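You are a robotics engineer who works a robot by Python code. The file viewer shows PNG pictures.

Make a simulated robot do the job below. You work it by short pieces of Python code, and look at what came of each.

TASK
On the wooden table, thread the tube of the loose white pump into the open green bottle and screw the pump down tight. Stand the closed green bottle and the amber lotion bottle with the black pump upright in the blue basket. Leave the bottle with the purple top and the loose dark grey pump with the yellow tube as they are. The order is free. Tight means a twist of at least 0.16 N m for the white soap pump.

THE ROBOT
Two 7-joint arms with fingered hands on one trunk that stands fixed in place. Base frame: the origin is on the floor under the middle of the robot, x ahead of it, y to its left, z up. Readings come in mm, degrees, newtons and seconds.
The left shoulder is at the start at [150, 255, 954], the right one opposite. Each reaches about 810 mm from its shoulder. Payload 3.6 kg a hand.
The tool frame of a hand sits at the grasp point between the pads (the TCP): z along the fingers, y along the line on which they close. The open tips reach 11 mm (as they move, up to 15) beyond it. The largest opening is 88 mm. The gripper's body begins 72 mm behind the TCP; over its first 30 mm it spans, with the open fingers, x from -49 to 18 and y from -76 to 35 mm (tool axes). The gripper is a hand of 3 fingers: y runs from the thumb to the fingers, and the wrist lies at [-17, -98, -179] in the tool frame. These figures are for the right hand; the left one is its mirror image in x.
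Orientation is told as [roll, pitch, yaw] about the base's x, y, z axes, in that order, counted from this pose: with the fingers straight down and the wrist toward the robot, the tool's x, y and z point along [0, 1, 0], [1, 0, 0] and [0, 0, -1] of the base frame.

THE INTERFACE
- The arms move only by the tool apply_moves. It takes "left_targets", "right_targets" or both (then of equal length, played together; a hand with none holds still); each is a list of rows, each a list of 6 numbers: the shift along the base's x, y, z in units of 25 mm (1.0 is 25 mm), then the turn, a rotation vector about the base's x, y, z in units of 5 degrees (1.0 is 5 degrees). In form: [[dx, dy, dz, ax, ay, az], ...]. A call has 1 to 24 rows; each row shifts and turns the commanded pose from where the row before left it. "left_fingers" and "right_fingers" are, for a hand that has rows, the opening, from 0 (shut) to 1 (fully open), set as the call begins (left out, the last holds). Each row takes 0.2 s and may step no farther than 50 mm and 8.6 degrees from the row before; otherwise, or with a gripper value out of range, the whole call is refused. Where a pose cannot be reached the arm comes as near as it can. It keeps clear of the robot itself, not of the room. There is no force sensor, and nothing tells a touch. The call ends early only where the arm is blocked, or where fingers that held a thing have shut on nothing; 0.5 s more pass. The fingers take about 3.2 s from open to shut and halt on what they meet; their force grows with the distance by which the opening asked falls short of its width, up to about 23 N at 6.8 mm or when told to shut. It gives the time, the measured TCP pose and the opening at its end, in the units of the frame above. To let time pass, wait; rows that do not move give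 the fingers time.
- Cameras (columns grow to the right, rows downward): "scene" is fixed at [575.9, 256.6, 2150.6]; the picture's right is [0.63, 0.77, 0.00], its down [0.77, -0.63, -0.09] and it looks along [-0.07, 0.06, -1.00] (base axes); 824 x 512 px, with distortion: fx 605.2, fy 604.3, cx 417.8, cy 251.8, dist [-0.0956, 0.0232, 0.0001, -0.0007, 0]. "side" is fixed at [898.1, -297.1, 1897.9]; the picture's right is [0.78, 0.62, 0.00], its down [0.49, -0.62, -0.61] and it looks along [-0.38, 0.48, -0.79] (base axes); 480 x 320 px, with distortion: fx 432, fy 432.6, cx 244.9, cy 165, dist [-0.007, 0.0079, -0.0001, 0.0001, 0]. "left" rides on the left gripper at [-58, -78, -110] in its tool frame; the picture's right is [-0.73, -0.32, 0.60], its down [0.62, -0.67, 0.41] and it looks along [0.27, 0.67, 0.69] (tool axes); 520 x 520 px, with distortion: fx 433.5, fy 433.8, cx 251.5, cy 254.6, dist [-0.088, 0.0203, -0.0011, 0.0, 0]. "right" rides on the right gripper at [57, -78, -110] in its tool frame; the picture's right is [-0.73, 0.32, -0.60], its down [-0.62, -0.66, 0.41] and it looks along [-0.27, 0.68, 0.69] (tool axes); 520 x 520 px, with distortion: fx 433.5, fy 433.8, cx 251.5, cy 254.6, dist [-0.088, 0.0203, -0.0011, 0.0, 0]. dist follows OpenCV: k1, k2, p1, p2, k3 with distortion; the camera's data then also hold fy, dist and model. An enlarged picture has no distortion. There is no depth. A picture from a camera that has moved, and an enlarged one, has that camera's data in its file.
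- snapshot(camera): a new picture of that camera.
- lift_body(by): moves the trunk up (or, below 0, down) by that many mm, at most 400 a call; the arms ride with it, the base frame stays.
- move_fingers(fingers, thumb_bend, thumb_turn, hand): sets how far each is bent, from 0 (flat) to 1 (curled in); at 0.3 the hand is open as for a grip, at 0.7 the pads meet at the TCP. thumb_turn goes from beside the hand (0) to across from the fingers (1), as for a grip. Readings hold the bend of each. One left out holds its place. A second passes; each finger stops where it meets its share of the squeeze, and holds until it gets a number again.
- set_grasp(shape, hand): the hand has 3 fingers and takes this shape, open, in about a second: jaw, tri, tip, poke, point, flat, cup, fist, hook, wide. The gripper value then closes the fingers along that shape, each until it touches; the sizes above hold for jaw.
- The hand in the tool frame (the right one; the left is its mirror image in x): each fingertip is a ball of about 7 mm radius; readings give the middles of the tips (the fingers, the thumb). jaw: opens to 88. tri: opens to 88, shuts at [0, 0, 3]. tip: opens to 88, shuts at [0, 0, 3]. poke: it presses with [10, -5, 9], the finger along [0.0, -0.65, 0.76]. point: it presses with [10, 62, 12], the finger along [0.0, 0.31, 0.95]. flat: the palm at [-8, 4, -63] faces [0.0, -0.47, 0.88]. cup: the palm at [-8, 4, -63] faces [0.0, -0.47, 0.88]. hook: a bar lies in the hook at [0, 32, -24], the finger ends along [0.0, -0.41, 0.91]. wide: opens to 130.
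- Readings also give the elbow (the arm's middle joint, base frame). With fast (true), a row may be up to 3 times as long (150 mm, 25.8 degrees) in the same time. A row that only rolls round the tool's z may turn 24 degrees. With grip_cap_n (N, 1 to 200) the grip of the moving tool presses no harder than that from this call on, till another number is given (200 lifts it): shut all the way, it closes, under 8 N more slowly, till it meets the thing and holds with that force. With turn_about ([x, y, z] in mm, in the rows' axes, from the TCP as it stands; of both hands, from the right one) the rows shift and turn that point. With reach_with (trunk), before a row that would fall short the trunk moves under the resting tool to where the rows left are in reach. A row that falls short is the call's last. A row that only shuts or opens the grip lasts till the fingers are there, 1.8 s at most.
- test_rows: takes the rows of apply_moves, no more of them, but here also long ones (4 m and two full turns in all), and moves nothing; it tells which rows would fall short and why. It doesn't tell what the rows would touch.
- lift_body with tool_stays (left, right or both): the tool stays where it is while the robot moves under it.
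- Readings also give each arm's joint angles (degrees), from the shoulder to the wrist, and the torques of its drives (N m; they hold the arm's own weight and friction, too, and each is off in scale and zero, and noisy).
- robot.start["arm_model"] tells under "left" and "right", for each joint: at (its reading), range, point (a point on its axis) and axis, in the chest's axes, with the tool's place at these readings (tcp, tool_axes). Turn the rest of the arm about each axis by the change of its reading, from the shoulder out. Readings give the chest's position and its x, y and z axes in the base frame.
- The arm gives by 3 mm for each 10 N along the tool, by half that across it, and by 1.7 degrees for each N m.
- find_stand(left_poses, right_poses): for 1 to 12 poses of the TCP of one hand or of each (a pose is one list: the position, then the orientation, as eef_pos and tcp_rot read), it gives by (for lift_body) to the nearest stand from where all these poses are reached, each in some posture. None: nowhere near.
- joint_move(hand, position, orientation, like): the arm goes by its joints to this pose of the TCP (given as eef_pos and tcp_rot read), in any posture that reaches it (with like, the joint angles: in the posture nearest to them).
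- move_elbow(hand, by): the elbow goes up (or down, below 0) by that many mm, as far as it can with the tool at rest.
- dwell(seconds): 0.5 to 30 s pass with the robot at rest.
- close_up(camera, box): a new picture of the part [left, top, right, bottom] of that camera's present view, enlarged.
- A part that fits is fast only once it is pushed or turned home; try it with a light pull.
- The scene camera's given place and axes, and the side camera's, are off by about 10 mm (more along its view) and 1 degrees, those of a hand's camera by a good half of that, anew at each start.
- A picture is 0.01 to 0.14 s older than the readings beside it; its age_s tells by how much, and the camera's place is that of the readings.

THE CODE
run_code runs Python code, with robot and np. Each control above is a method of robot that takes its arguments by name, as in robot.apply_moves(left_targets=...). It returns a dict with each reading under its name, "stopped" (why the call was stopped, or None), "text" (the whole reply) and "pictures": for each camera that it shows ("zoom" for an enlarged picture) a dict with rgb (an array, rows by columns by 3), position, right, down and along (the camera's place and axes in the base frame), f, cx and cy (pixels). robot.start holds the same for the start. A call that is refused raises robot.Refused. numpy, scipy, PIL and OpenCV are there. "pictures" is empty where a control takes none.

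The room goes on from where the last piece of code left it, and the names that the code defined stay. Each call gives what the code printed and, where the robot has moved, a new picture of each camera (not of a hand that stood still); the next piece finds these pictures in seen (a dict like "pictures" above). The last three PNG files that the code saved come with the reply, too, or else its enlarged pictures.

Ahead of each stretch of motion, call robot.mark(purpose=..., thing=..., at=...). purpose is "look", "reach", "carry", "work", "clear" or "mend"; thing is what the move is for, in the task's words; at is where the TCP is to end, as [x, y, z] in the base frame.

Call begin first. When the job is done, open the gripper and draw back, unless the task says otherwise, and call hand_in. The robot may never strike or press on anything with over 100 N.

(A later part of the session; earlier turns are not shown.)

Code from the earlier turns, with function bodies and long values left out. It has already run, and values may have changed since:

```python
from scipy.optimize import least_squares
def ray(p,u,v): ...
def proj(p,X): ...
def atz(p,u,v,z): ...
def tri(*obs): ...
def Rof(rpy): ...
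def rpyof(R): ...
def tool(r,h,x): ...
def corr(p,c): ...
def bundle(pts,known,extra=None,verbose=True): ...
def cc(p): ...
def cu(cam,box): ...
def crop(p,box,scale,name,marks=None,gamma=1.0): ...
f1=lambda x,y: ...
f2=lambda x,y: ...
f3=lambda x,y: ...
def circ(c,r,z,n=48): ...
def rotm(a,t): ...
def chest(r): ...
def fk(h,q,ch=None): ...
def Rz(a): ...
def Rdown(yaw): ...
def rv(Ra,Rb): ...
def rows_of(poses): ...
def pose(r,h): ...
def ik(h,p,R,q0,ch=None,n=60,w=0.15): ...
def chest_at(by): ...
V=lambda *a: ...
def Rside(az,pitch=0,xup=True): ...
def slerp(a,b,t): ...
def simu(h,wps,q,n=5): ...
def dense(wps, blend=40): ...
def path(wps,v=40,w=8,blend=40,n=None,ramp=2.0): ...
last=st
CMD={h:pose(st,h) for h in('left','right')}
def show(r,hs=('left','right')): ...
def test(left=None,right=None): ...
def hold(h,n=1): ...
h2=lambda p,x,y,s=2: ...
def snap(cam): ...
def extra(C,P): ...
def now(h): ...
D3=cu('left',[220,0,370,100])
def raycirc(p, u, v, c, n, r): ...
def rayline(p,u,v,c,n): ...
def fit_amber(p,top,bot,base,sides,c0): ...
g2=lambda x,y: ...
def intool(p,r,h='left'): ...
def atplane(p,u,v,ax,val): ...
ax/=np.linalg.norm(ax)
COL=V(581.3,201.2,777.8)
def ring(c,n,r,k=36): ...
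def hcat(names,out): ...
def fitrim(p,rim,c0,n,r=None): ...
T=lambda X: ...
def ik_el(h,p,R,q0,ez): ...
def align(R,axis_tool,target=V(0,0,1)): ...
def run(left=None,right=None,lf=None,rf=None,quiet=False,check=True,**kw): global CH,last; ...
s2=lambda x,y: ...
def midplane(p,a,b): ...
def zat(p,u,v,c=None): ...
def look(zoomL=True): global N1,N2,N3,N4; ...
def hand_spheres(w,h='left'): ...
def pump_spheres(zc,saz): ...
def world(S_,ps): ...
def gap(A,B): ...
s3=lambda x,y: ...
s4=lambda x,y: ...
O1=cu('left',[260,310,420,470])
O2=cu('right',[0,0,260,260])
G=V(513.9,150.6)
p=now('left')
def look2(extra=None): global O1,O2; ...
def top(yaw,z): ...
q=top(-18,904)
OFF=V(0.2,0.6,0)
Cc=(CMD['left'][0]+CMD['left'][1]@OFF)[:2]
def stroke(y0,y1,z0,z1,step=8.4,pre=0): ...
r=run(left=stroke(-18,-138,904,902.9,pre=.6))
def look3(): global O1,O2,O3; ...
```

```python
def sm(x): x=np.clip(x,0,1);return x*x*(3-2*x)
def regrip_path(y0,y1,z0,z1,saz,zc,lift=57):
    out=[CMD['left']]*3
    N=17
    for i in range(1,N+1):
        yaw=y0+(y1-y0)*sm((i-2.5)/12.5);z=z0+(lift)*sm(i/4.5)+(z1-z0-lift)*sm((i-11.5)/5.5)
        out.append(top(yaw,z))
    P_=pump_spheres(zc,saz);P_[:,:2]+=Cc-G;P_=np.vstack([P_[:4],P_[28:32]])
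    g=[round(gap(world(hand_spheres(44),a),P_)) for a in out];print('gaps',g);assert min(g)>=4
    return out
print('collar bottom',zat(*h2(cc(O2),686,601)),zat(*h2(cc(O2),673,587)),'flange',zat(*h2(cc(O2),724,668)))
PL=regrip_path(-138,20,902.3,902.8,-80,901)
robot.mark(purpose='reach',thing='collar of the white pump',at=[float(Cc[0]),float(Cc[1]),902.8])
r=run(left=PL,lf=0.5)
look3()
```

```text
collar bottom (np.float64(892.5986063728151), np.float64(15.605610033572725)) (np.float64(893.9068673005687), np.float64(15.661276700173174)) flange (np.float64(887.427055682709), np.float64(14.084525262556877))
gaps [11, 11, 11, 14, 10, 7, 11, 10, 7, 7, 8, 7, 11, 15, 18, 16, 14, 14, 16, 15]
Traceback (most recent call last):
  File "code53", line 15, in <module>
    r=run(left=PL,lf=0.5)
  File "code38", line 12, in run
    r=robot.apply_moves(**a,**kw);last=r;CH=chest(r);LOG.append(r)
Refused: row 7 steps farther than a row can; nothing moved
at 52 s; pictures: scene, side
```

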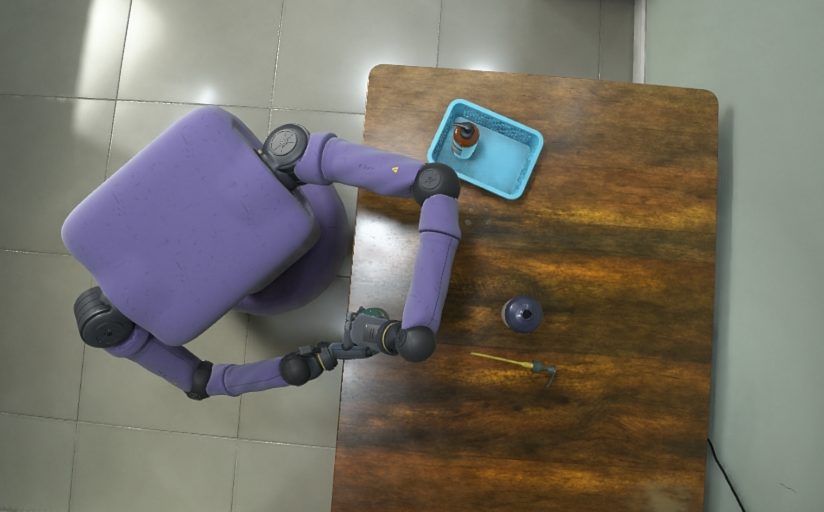

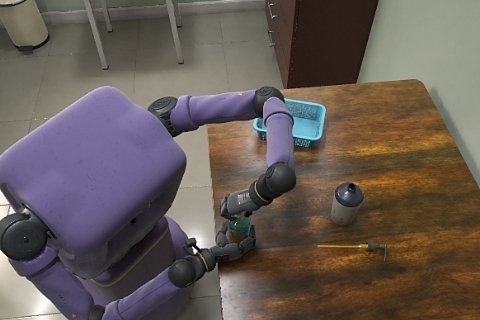

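```python
def regrip_path(y0,y1,z0,z1,saz,zc,lift=58):
    out=[CMD['left']]*3
    up=[(0,.14),(0,.5),(2.5,.86),(7,1)];dn=[(8.5,.93),(8.5,.68),(7,.36),(3,.1),(0,0)]
    rem=(y1-y0)-sum(a for a,_ in up+dn);n=int(np.ceil(rem/15.5))+0
    wts=np.ones(n);wts[0]=wts[-1]=.75;wts*=rem/wts.sum()
    yaw=y0;p0_=CMD['left'][0];p1_=top(y1,z1)[0];pt_=V(*((p0_+p1_)/2)[:2],z0+lift)
    for a,f in up: yaw+=a;out.append((p0_+(pt_-p0_)*f,Rdown(yaw)))
    pt_=out[-1][0]
    for a in wts: yaw+=a;out.append((pt_,Rdown(yaw)))
    for a,f in dn: yaw+=a;out.append((p1_+(pt_-p1_)*f,Rdown(yaw)))
    P_=pump_spheres(zc,saz);P_[:,:2]+=Cc-G;P_=np.vstack([P_[:4],P_[28:32]])
    g=[round(gap(world(hand_spheres(44),a),P_)) for a in out];print('gaps',g,wts);assert min(g)>=4
    return out
PL=regrip_path(-138,20,902.3,902.8,-80,901)
r=run(left=PL,lf=0.5)
look3()
```

```text
gaps [11, 11, 11, 14, 8, 9, 13, 10, 8, 9, 8, 8, 12, 16, 18, 18, 15, 15, 16, 15] [12.1 16.2 16.2 16.2 16.2 16.2 16.2 12.1]
t 57.0 stopped None chest [135.9, 0.6, 958.5]
  left [516.7, 151.1, 901.8] [0.2, 0.4, 19.9] w 43.9 | off [ 2.2  3.  -1. ] [ 0.1  0.4 -0.1]
     q [-23.5, 145.9, 68.2, 127.2, 88.8, -84.1, 107.6] tau [9.03, -0.36, 3.93, -2.29, -0.6, -0.15, 0.2] tips [[-10.4, 30.1, 3.6], [10.1, 29.5, 3.1], [-0.1, -31.0, 1.5]]
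at 57 s; pictures: scene, left, side, a1.png, a2.png
```

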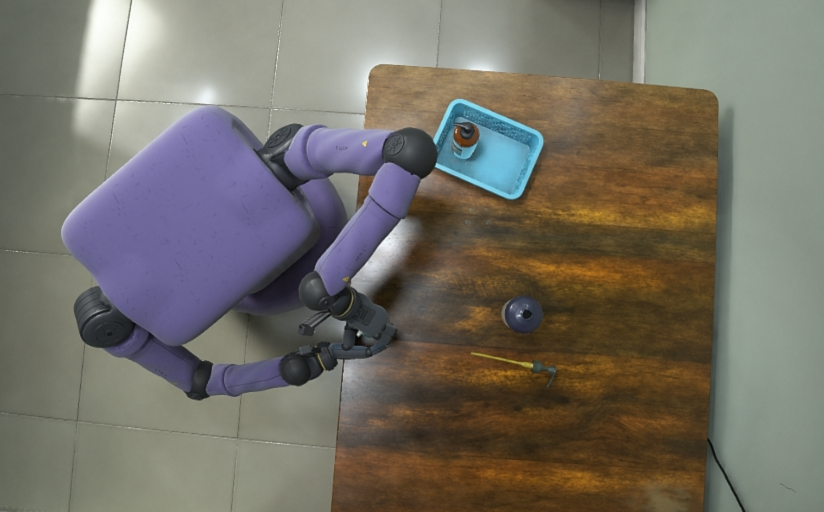

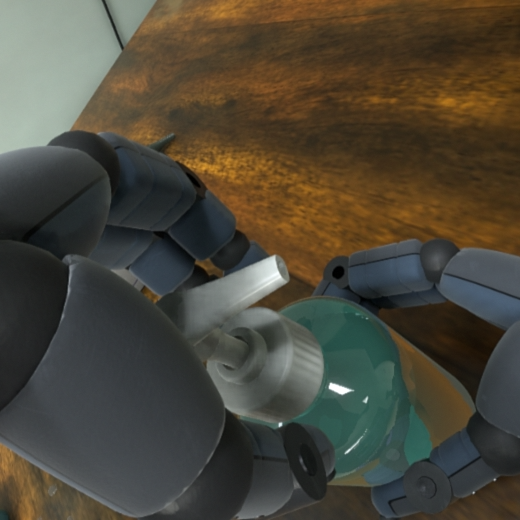

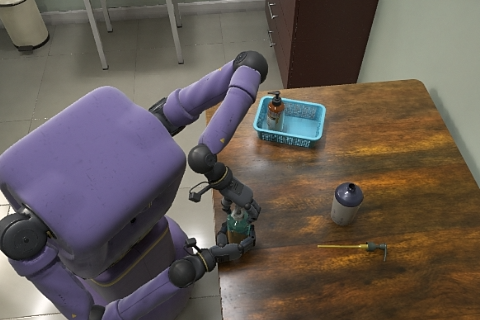

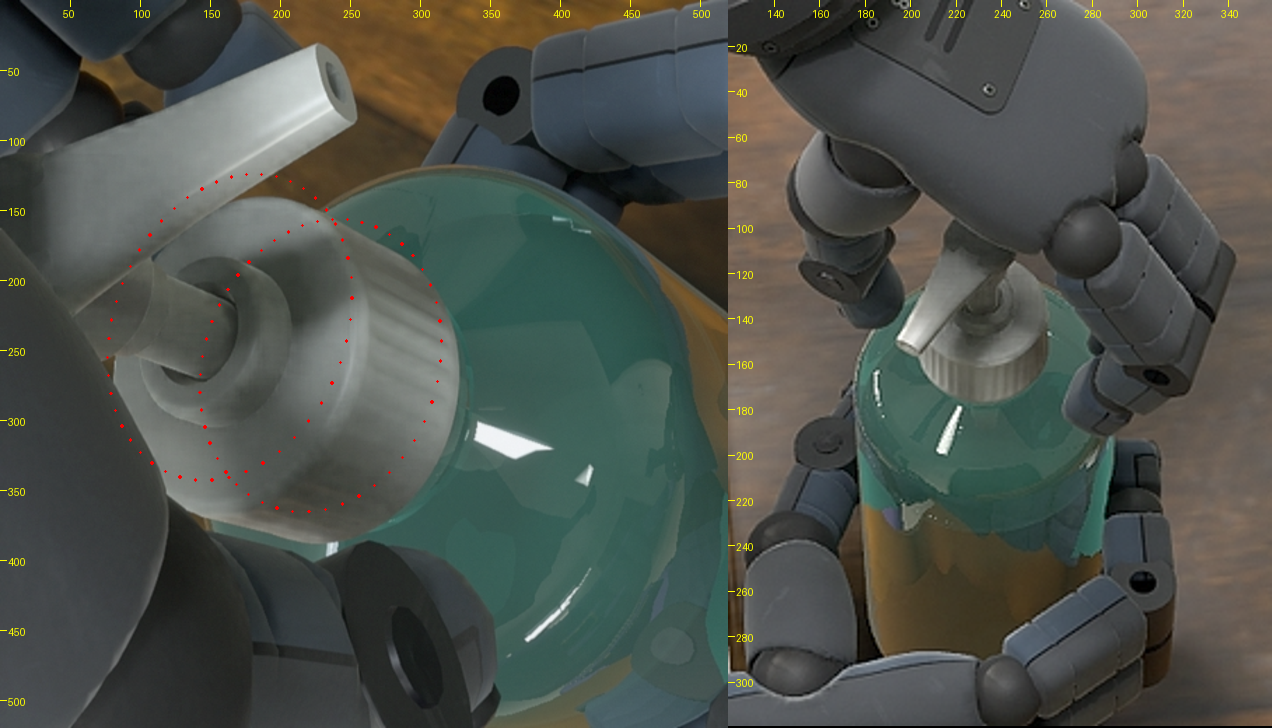

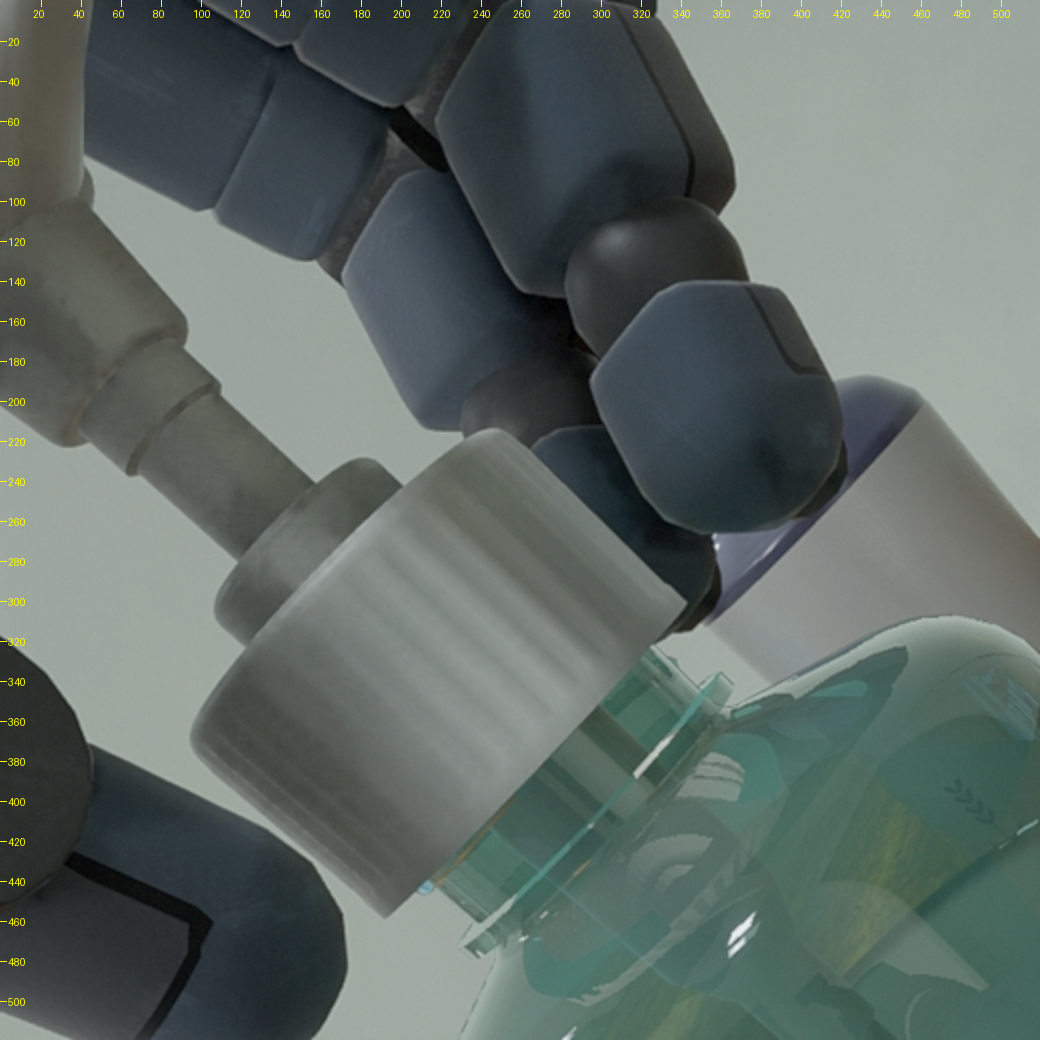

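```python
Cc0=Cc.copy()
def stroke(y0,y1,z0,z1,dC=V(0,0),step=8.4):
    N=int(np.ceil(abs(y1-y0)/step+1.3));tt=np.arange(N)+.5;vel=np.minimum(1,np.minimum(tt,N-tt)/1.3);s=np.cumsum(vel)/vel.sum()
    out=[CMD['left']]
    for a in s:
        q=top(y0+(y1-y0)*a,z0+(z1-z0)*a);out.append((q[0]+V(*dC,0)*(1-a),q[1]))
    return out
Cc=Cc0+V(-.5,-.2);dC=V(-1.3,-.9)
q=top(20,902.5);q=(q[0]+V(*dC,0),q[1])
r=run(left=[CMD['left'],q,q,q,q,q],lf=0.0,quiet=True);print(r['left_width'],r['left_fingertips'])
Q1=cu('left',[170,240,410,480]);Q2=cu('right',[0,0,260,260])
assert 19<r['left_width']<29
robot.mark(purpose='work',thing='white pump, screwed onto the green bottle',at=[float(Cc[0]),float(Cc[1]),901.])
r=run(left=stroke(20,-138,902.5,900.9,dC));show(r,['right'])
look3()
crop(Q1,(0,0,520,520),1.4,'b1.png',None,.8);crop(Q2,(0,0,520,520),1.4,'b2.png',None,.7);hcat(['b1.png','b2.png'],'a3.png')
```

```text
24.5 [[-10.3, 17.3, 3.6], [10.5, 17.8, 3.5], [0.6, -20.3, 1.8]]
t 63.2 stopped None chest [135.9, 0.8, 958.9]
  left [515.4, 150.7, 900.9] [0.3, -0.2, -137.6] w 22.9 | off [0.6 1.9 0. ] [-0.4 -0.1  0.4]
     q [-52.8, 143.2, 88.3, 90.1, 140.7, -92.6, -79.9] tau [12.16, -1.07, 5.44, -0.74, -0.11, -0.04, 0.23] tips [[-10.3, 17.3, 3.6], [10.5, 17.8, 3.5], [0.6, -20.3, 1.8]]
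t 63.2 stopped None chest [135.9, 0.8, 958.9]
  right [513.6, 156.4, 825.2] [84.9, 0.2, 20.0] w 49.0 | off [ 0.  -0.8  1.4] [ 0.  -0.1  0. ]
     q [54.0, 7.0, -50.3, 105.9, -126.5, 35.2, -109.3] tau [10.65, -3.58, 3.18, 4.83, 0.31, -0.63, 0.04] tips [[9.5, 32.8, 3.2], [-10.3, 32.9, 3.1], [1.0, -35.4, 2.2]]
at 63 s; pictures: scene, left, side, a1.png, a2.png, a3.png
```

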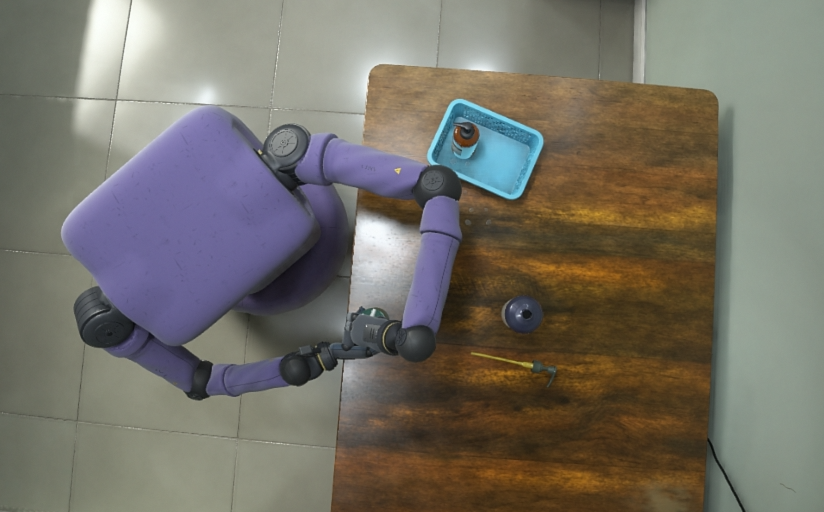

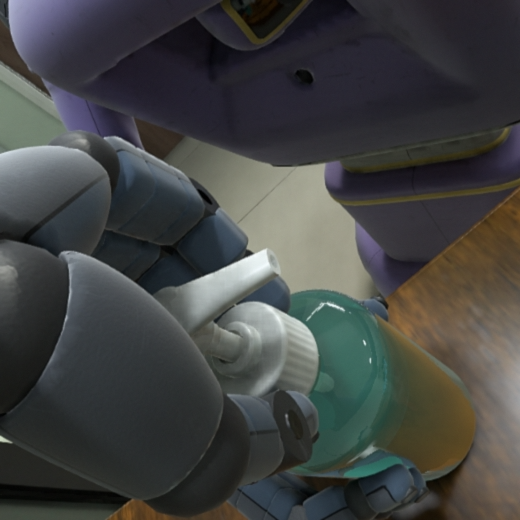

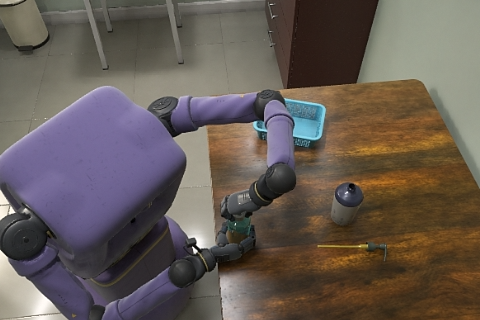

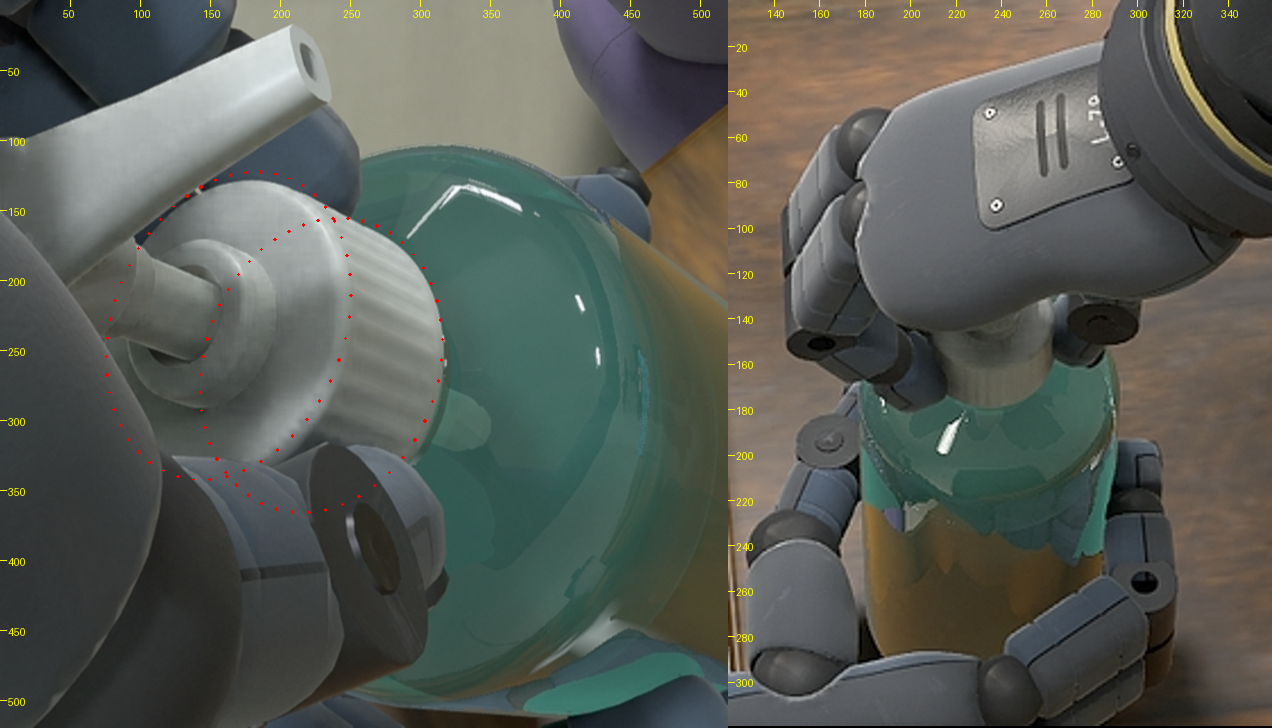

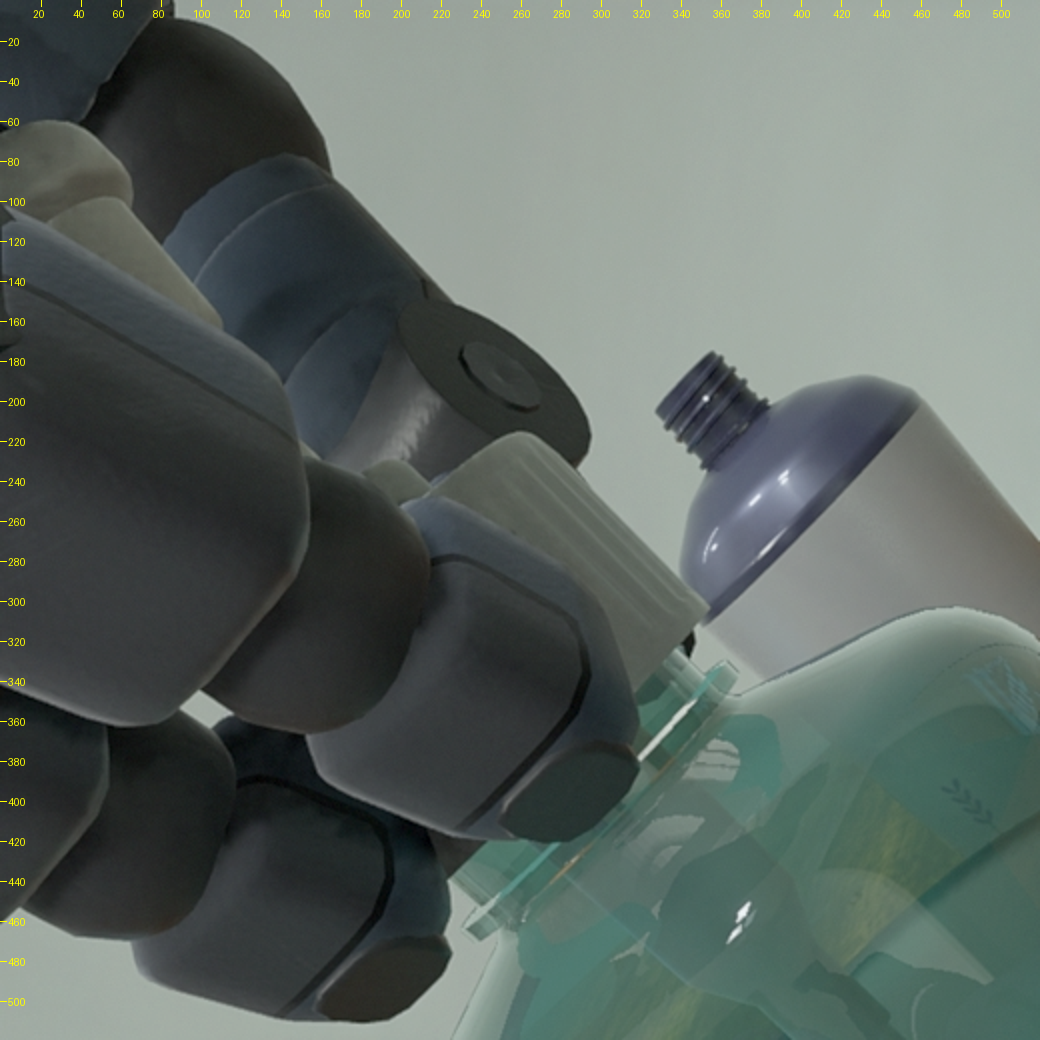

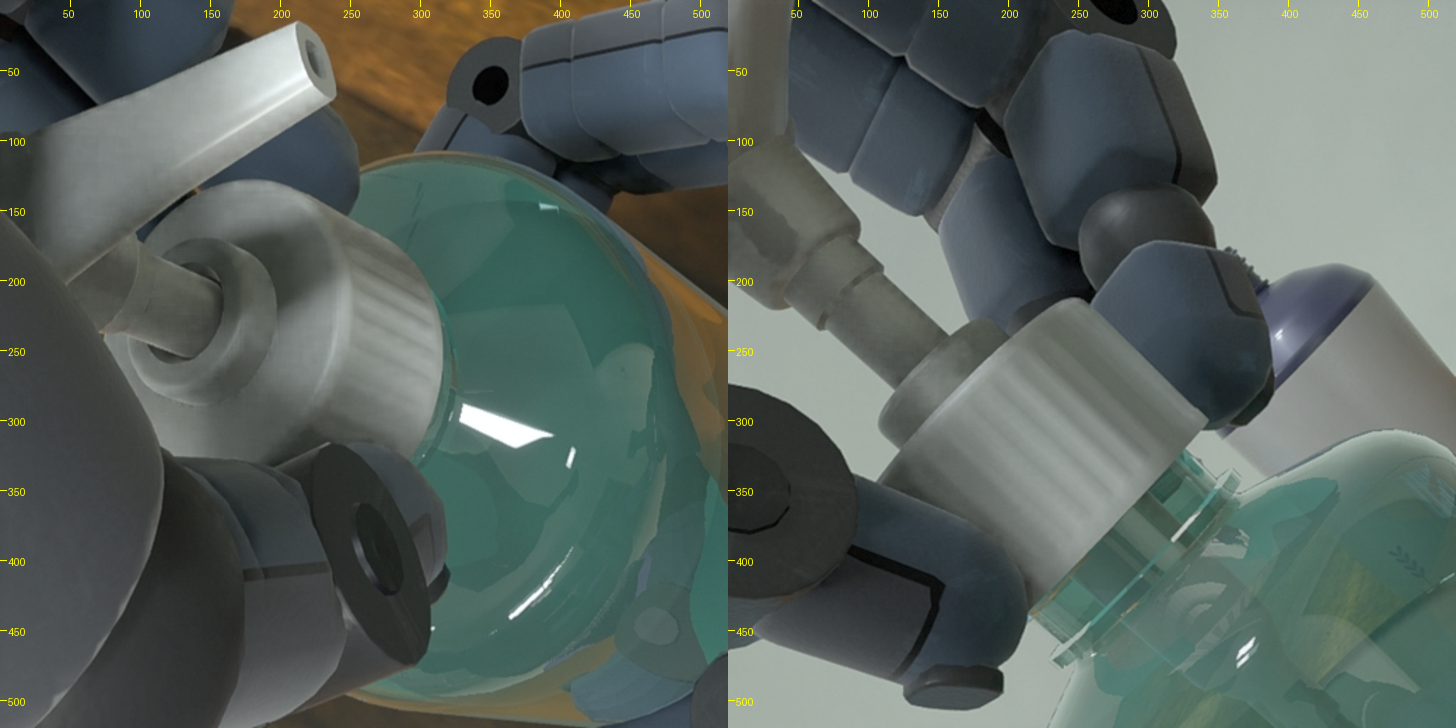

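```python
print('collar bottom',zat(*h2(cc(O2),709,609)),'flange',zat(*h2(cc(O2),728,660)))
Cc=Cc+V(-.4,-.1);dC=V(-.9,-.8)
def regrip(y0,y1,z0,z1,saz,zc):
    global Cc
    keep=Cc.copy();Cc=keep+dC
    try: PL=regrip_path(y0,y1,z0,z1,saz,zc)
    finally: Cc=keep
    robot.mark(purpose='reach',thing='collar of the white pump',at=[float(Cc[0]),float(Cc[1]),float(z1)])
    return run(left=PL,lf=0.5)
r=regrip(-138,20,900.9,901.0,123,899.5)
r=run(left=hold('left'),lf=0.0,quiet=True);print(r['left_width'],r['left_fingertips'])
Q1=cu('left',[170,240,410,480]);Q2=cu('right',[0,0,260,260]);Q3=cu('side',[205,185,275,250])
crop(Q1,(0,0,520,520),1.4,'b1.png',None,.8);crop(Q2,(0,0,520,520),1.4,'b2.png',None,.7);hcat(['b1.png','b2.png'],'a3.png')
```

```text
collar bottom (np.float64(891.0546022330574), np.float64(16.450340218454066)) flange (np.float64(887.6054127160672), np.float64(14.792700520914575))
gaps [17, 17, 17, 14, 14, 17, 22, 21, 17, 13, 9, 8, 11, 15, 18, 17, 15, 15, 16, 15] [12.1 16.2 16.2 16.2 16.2 16.2 16.2 12.1]
t 68.3 stopped None chest [135.7, 0.7, 958.9]
  left [512.7, 150.6, 899.8] [0.2, 0.2, 20.1] w 43.8 | off [-0.   3.6 -1.2] [0.1 0.3 0.1]
     q [-26.0, 145.5, 71.1, 128.0, 87.7, -86.7, 108.8] tau [8.81, -0.01, 4.37, -1.94, -0.68, -0.19, 0.22] tips [[-9.6, 29.9, 4.7], [10.1, 29.6, 3.7], [0.1, -31.4, 2.3]]
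23.0 [[-10.8, 18.5, 2.9], [9.4, 18.0, 2.7], [-0.1, -20.4, 2.2]]
at 70 s; pictures: scene, left, side, a3.png
```

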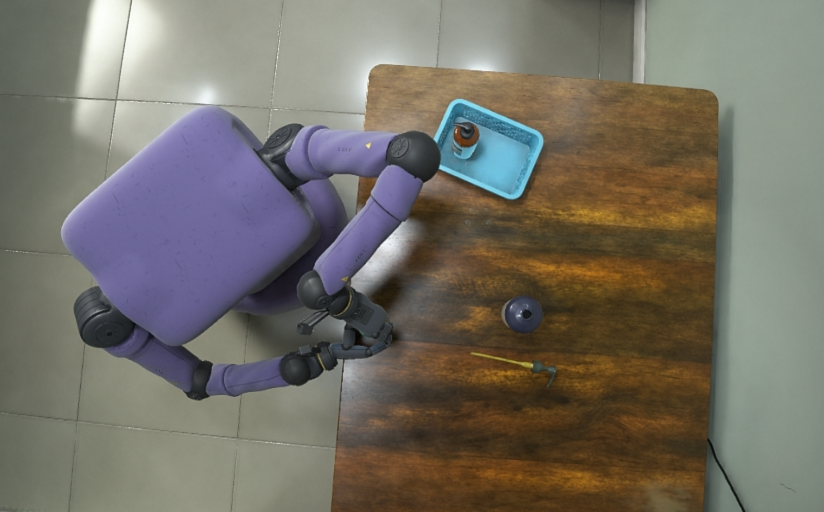

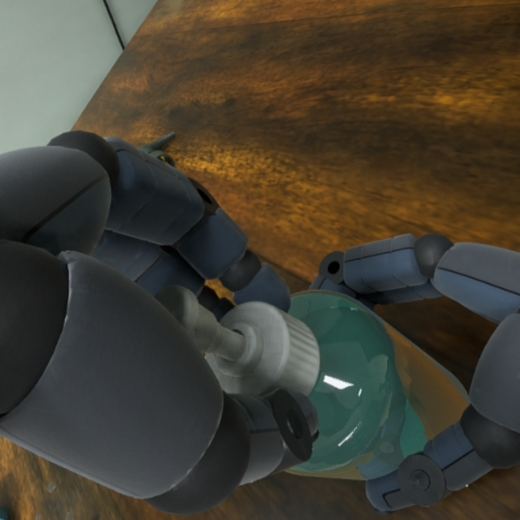

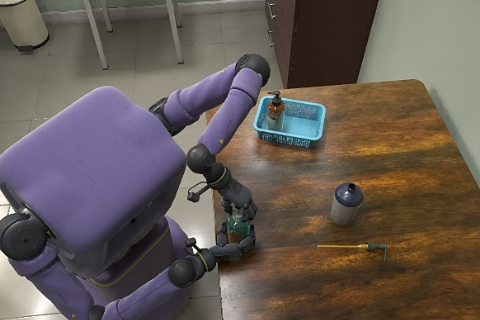

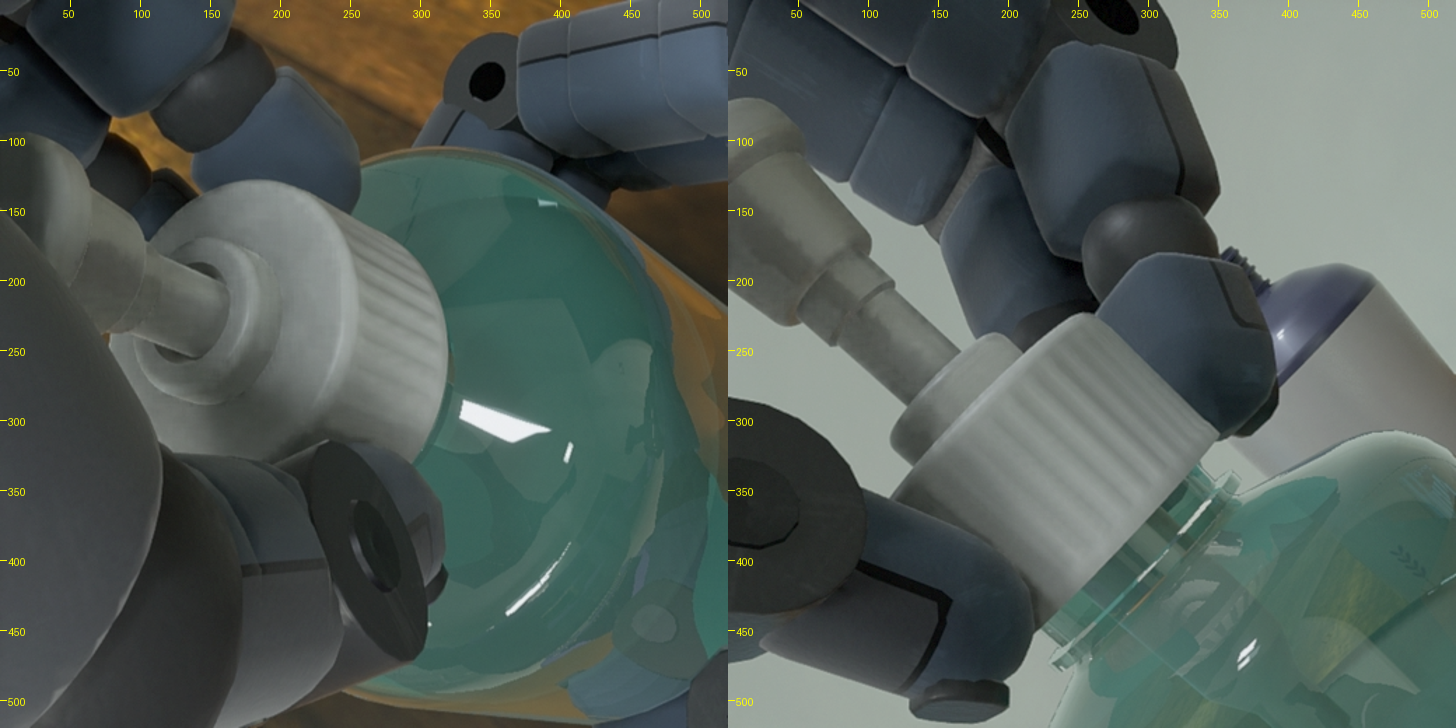

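```python
d3=cc(D3);gg=lambda x,y:(d3,x/2-.5,100+y/2-.5)
rimo=[(303,144),(250,235),(325,354),(384,275),(262,180),(368,185),(275,315)]
rimi=[(305,156),(261,240),(325,339),(372,275),(358,192)]
bot=[(279,184),(297,210),(311,293),(306,315),(299,328)]
c0=COL-8.5*ax
def res(x):
    c=x[:3];return [raycirc(*gg(*u),c,ax,15.9) for u in rimo]+[raycirc(*gg(*u),c,ax,x[3]) for u in rimi]+list((c-c0)/5)
s=least_squares(res,list(c0)+[13]);print(s.x,np.round(s.fun,1))
for rr in (s.x[3],s.x[3]-1):
    s2_=least_squares(lambda d:[raycirc(*gg(*u),s.x[:3]+d[0]*ax,ax,rr) for u in bot],[14]);print(rr,s2_.x,np.round(s2_.fun,1))
crop(D3,(80,160,200,290),8,'a1.png')
```

```text
[573.6 202.1 777.   13.4] [-0.2 -0.2  0.2 -0.3 -0.2 -0.3 -1.   0.5 -0.2  0.5 -0.5 -0.3  0.1 -0.2 -0.1]
13.357714722270307 [15.4] [-0.2 -0.7  0.   0.5  0.6]
12.357714722270307 [14.] [ 0.  -0.9 -0.2  0.6  0.9]
at 70 s; pictures: a1.png
```

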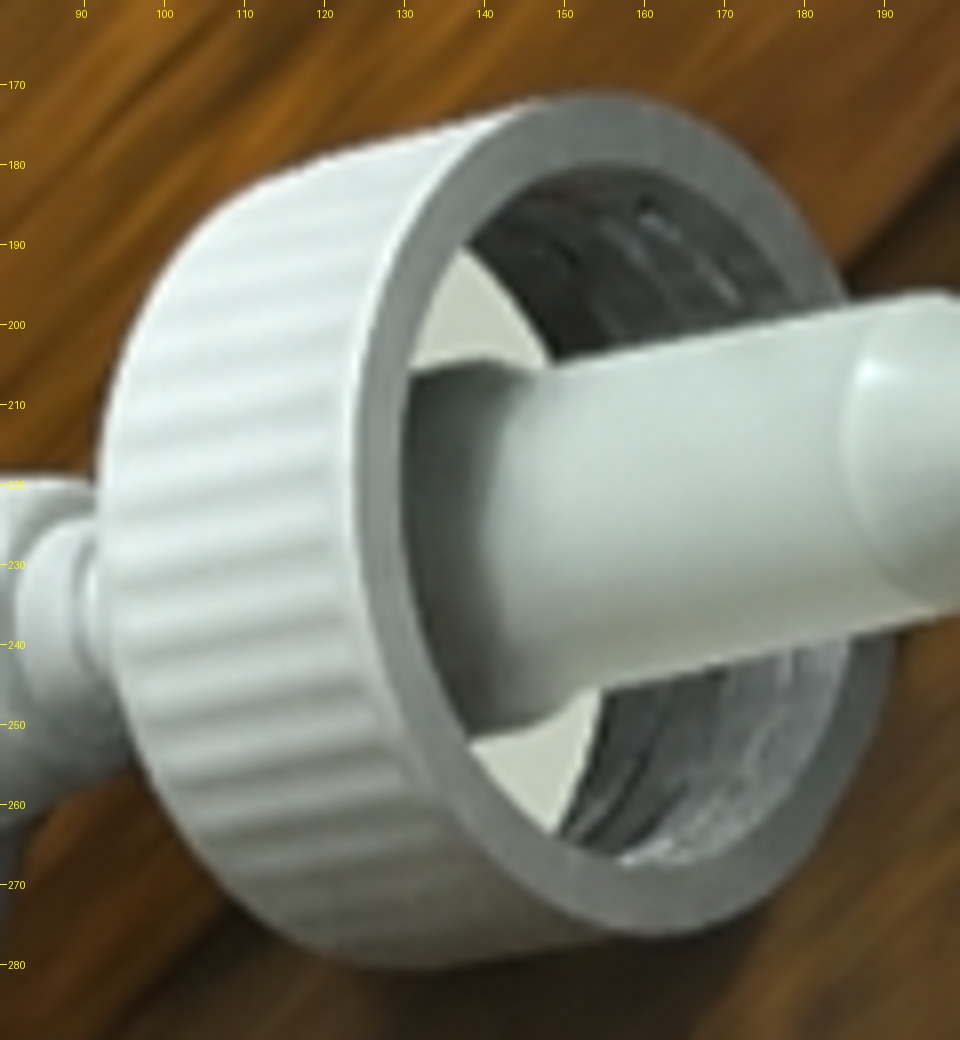

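```python
robot.mark(purpose='work',thing='white pump, screwed onto the green bottle',at=[float(Cc[0]),float(Cc[1]),899.5])
r=run(left=stroke(20,-138,901.0,899.5,dC));show(r,['right'])
look3()
```

```text
t 74.6 stopped None chest [135.3, 0.4, 960.0]
  left [516.3, 149.7, 899.7] [0.5, -0.3, -137.8] w 23.2 | off [1.9 1.  0.2] [-0.6 -0.1  0.2]
     q [-54.2, 143.2, 89.9, 90.2, 139.8, -93.1, -79.3] tau [12.02, -0.47, 5.1, -1.48, -0.2, -0.27, 0.14] tips [[-10.1, 18.2, 3.9], [9.9, 18.2, 3.9], [-0.6, -20.5, 2.0]]
t 74.6 stopped None chest [135.3, 0.4, 960.0]
  right [512.3, 155.9, 824.3] [84.8, 0.2, 19.9] w 48.4 | off [-1.3 -1.3  0.5] [-0.1 -0.1 -0.1]
     q [54.0, 7.0, -50.4, 105.8, -126.4, 35.1, -109.5] tau [10.58, -3.35, 3.27, 4.96, 0.45, -0.71, 0.03] tips [[9.5, 32.8, 3.2], [-10.3, 32.9, 3.1], [0.8, -34.5, 2.2]]
at 75 s; pictures: scene, left, side, a1.png, a2.png
```

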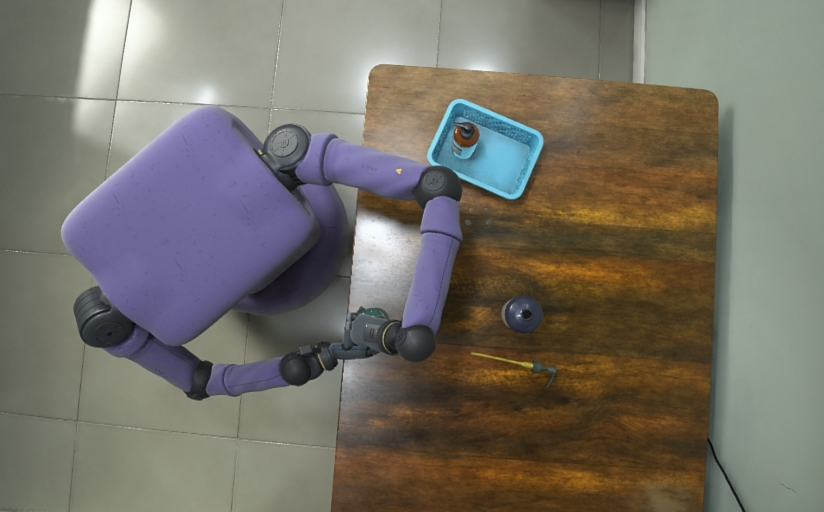

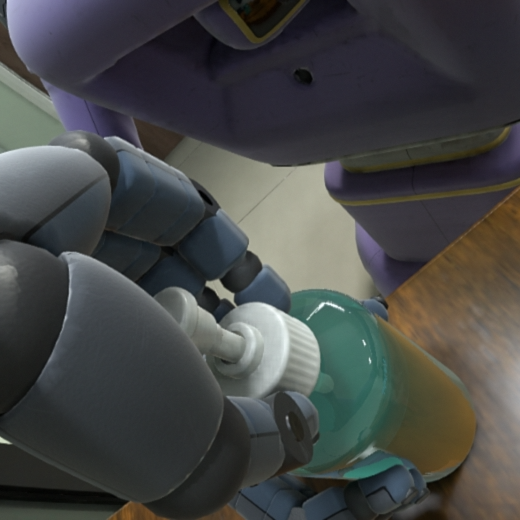

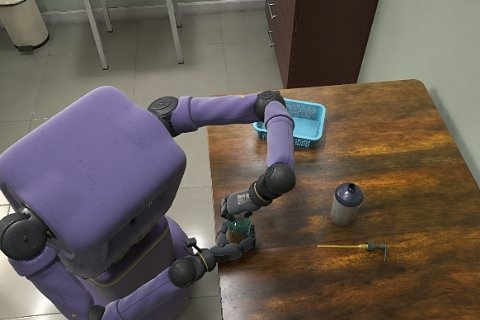

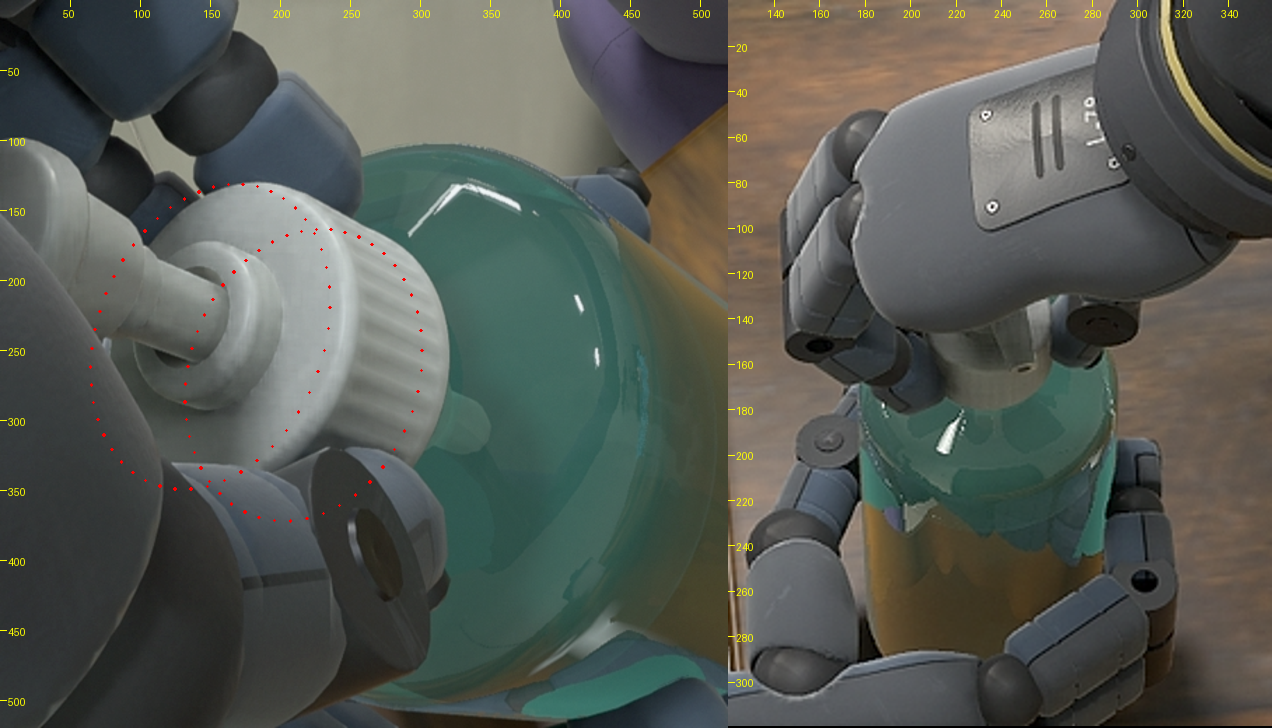

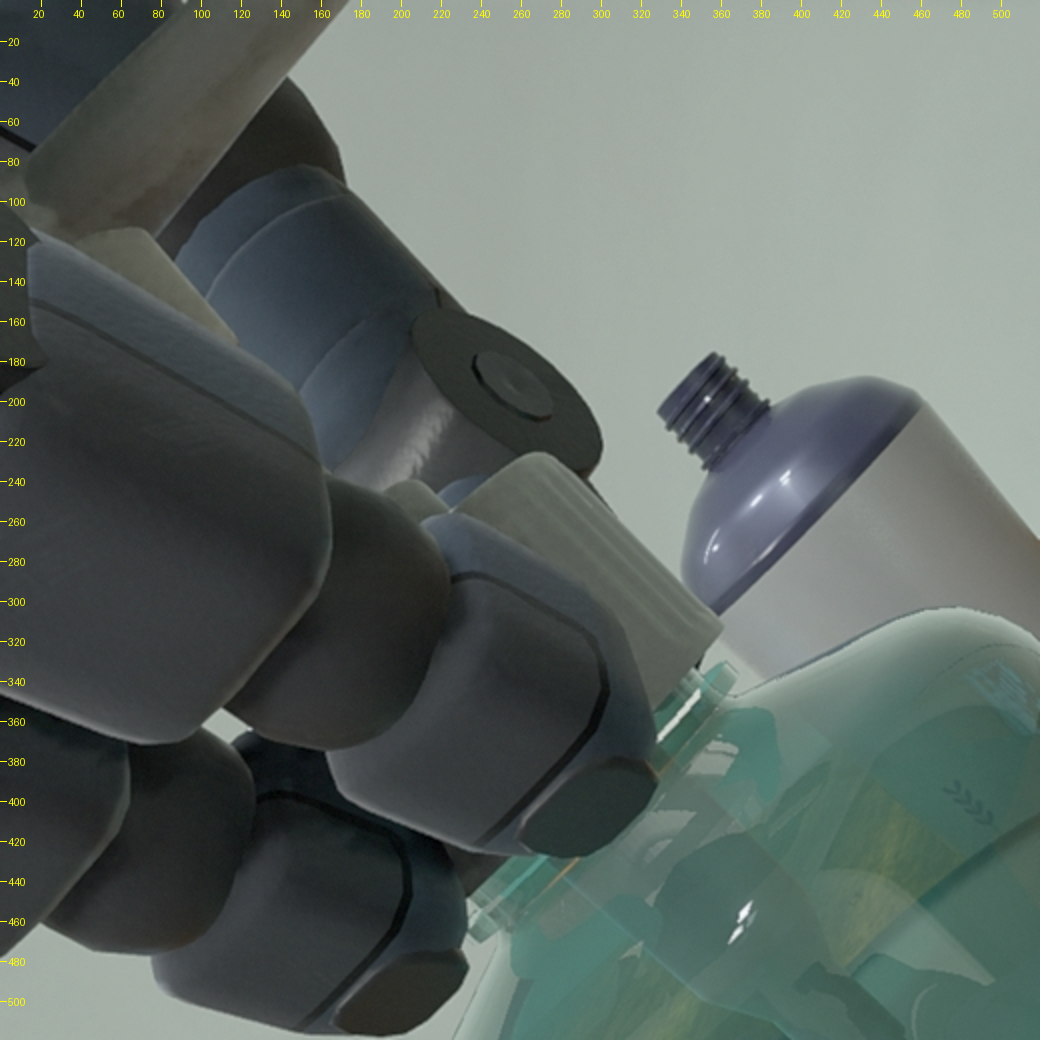

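```python
print('collar bottom',zat(*h2(cc(O2),723,628)),'flange',zat(*h2(cc(O2),727,660)))
sp_=atz(cc(O3),120+(1024-728)/2.27-.5,368/2.27-.5,935.5);print(sp_,np.degrees(np.arctan2(sp_[1]-G[1],sp_[0]-G[0])))
r=regrip(-138,22,899.5,899.3,-35,898)
r=run(left=hold('left'),lf=0.0,quiet=True);print(r['left_width'],r['left_fingertips']);show(r)
Q1=cu('left',[130,200,410,480]);Q2=cu('right',[0,0,260,260]);Q3=cu('side',[205,185,275,250])
crop(Q1,(0,0,520,520),1.4,'b1.png',None,.8);crop(Q2,(0,0,520,520),1.4,'b2.png',None,.7);hcat(['b1.png','b2.png'],'a3.png')
BG1=cu('right',[300,0,500,130])
```

```text
collar bottom (np.float64(890.1932884847162), np.float64(16.960805785434154)) flange (np.float64(888.4122371116185), np.float64(15.511272583786804))
[540.6 132.  935.5] -34.794618056251544
gaps [17, 17, 17, 15, 14, 17, 22, 20, 16, 12, 9, 8, 10, 8, 9, 7, 3, 9, 13, 11] [12.3 16.5 16.5 16.5 16.5 16.5 16.5 12.3]
Traceback (most recent call last):
  File "code59", line 4, in <module>
    r=regrip(-138,22,899.5,899.3,-35,898)
  File "code56", line 7, in regrip
    try: PL=regrip_path(y0,y1,z0,z1,saz,zc)
            ~~~~~~~~~~~^^^^^^^^^^^^^^^^^^^^
  File "code54", line 13, in regrip_path
    g=[round(gap(world(hand_spheres(44),a),P_)) for a in out];print('gaps',g,wts);assert min(g)>=4
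                                                                                         ^^^^^^^^^
AssertionError
at 75 s; pictures: none, as the robot has not moved
```

```python
def regrip_path(y0,y1,z0,z1,saz,zc,lift=58):
    out=[CMD['left']]*3
    rem=(y1-y0)-sum(a for a,_ in UP+DN);n=int(np.ceil(rem/15.5))
    wts=np.ones(n);wts[0]=wts[-1]=.75;wts*=rem/wts.sum()
    yaw=y0;p0_=CMD['left'][0];p1_=top(y1,z1)[0];pt_=V(*((p0_+p1_)/2)[:2],z0+lift)
    for a,f in UP: yaw+=a;out.append((p0_+(pt_-p0_)*f,Rdown(yaw)))
    pt_=out[-1][0]
    for a in wts: yaw+=a;out.append((pt_,Rdown(yaw)))
    for a,f in DN: yaw+=a;out.append((p1_+(pt_-p1_)*f,Rdown(yaw)))
    P_=pump_spheres(zc,saz);P_[:,:2]+=Cc-G;P_=np.vstack([P_[:4],P_[28:32]])
    g=[round(gap(world(hand_spheres(44),a),P_)) for a in out];print('gaps',g,wts);assert min(g)>=4
    return out
UP=[(1,.14),(4,.5),(8,.86),(8.5,1)];DN=[(8.5,.98),(5,.82),(1,.5),(0,.16),(0,0)]
r=regrip(-138,22,899.5,899.3,-35,898)
r=run(left=hold('left'),lf=0.0,quiet=True);print(r['left_width'],r['left_fingertips']);show(r)
Q1=cu('left',[130,200,410,480]);Q2=cu('right',[0,0,260,260]);Q3=cu('side',[205,185,275,250])
BG1=cu('right',[300,0,500,130])
crop(Q1,(0,0,520,520),1.4,'b1.png',None,.8);crop(Q2,(0,0,520,520),1.4,'b2.png',None,.7);hcat(['b1.png','b2.png'],'a3.png');crop(BG1,(0,0,520,520),1,'a2.png')
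```

```text
gaps [17, 17, 17, 15, 14, 17, 20, 17, 14, 10, 8, 10, 8, 9, 12, 13, 9, 8, 13, 11] [12.4 16.5 16.5 16.5 16.5 16.5 16.5 12.4]
t 79.8 stopped None chest [135.0, 0.2, 960.0]
  left [512.9, 149.0, 897.7] [0.3, 0.2, 22.0] w 44.3 | off [ 0.2  2.1 -1.6] [ 0.2  0.3 -0. ]
     q [-26.2, 146.6, 70.4, 127.8, 87.8, -87.1, 111.1] tau [8.65, 0.44, 4.09, -2.47, -0.62, -0.21, 0.22] tips [[-9.8, 29.8, 3.8], [9.6, 28.9, 4.6], [-0.5, -31.6, 2.1]]
23.3 [[-10.0, 17.9, 2.8], [11.0, 17.7, 2.8], [-0.1, -21.4, 2.1]]
t 81.4 stopped None chest [135.1, 0.2, 960.0]
  left [513.4, 148.8, 896.7] [0.3, 0.2, 22.0] w 23.3 | off [ 0.7  1.9 -2.6] [ 0.2  0.3 -0. ]
     q [-26.2, 146.6, 70.4, 127.7, 87.8, -87.0, 111.0] tau [9.27, 0.27, 4.71, -1.67, -0.18, -0.13, 0.23] tips [[-10.0, 17.9, 2.8], [11.0, 17.7, 2.8], [-0.1, -21.4, 2.1]]
  right [512.5, 155.7, 824.6] [84.9, 0.0, 19.9] w 48.4 | off [-1.1 -1.5  0.8] [ 0.1 -0.3 -0.1]
     q [53.9, 7.1, -50.4, 105.9, -126.3, 35.0, -109.5] tau [10.71, -2.41, 4.22, 3.67, 0.07, -0.98, 0.11] tips [[9.5, 32.8, 3.2], [-10.3, 32.9, 3.1], [0.6, -35.7, 2.0]]
at 81 s; pictures: scene, left, side, a3.png, a2.png
```

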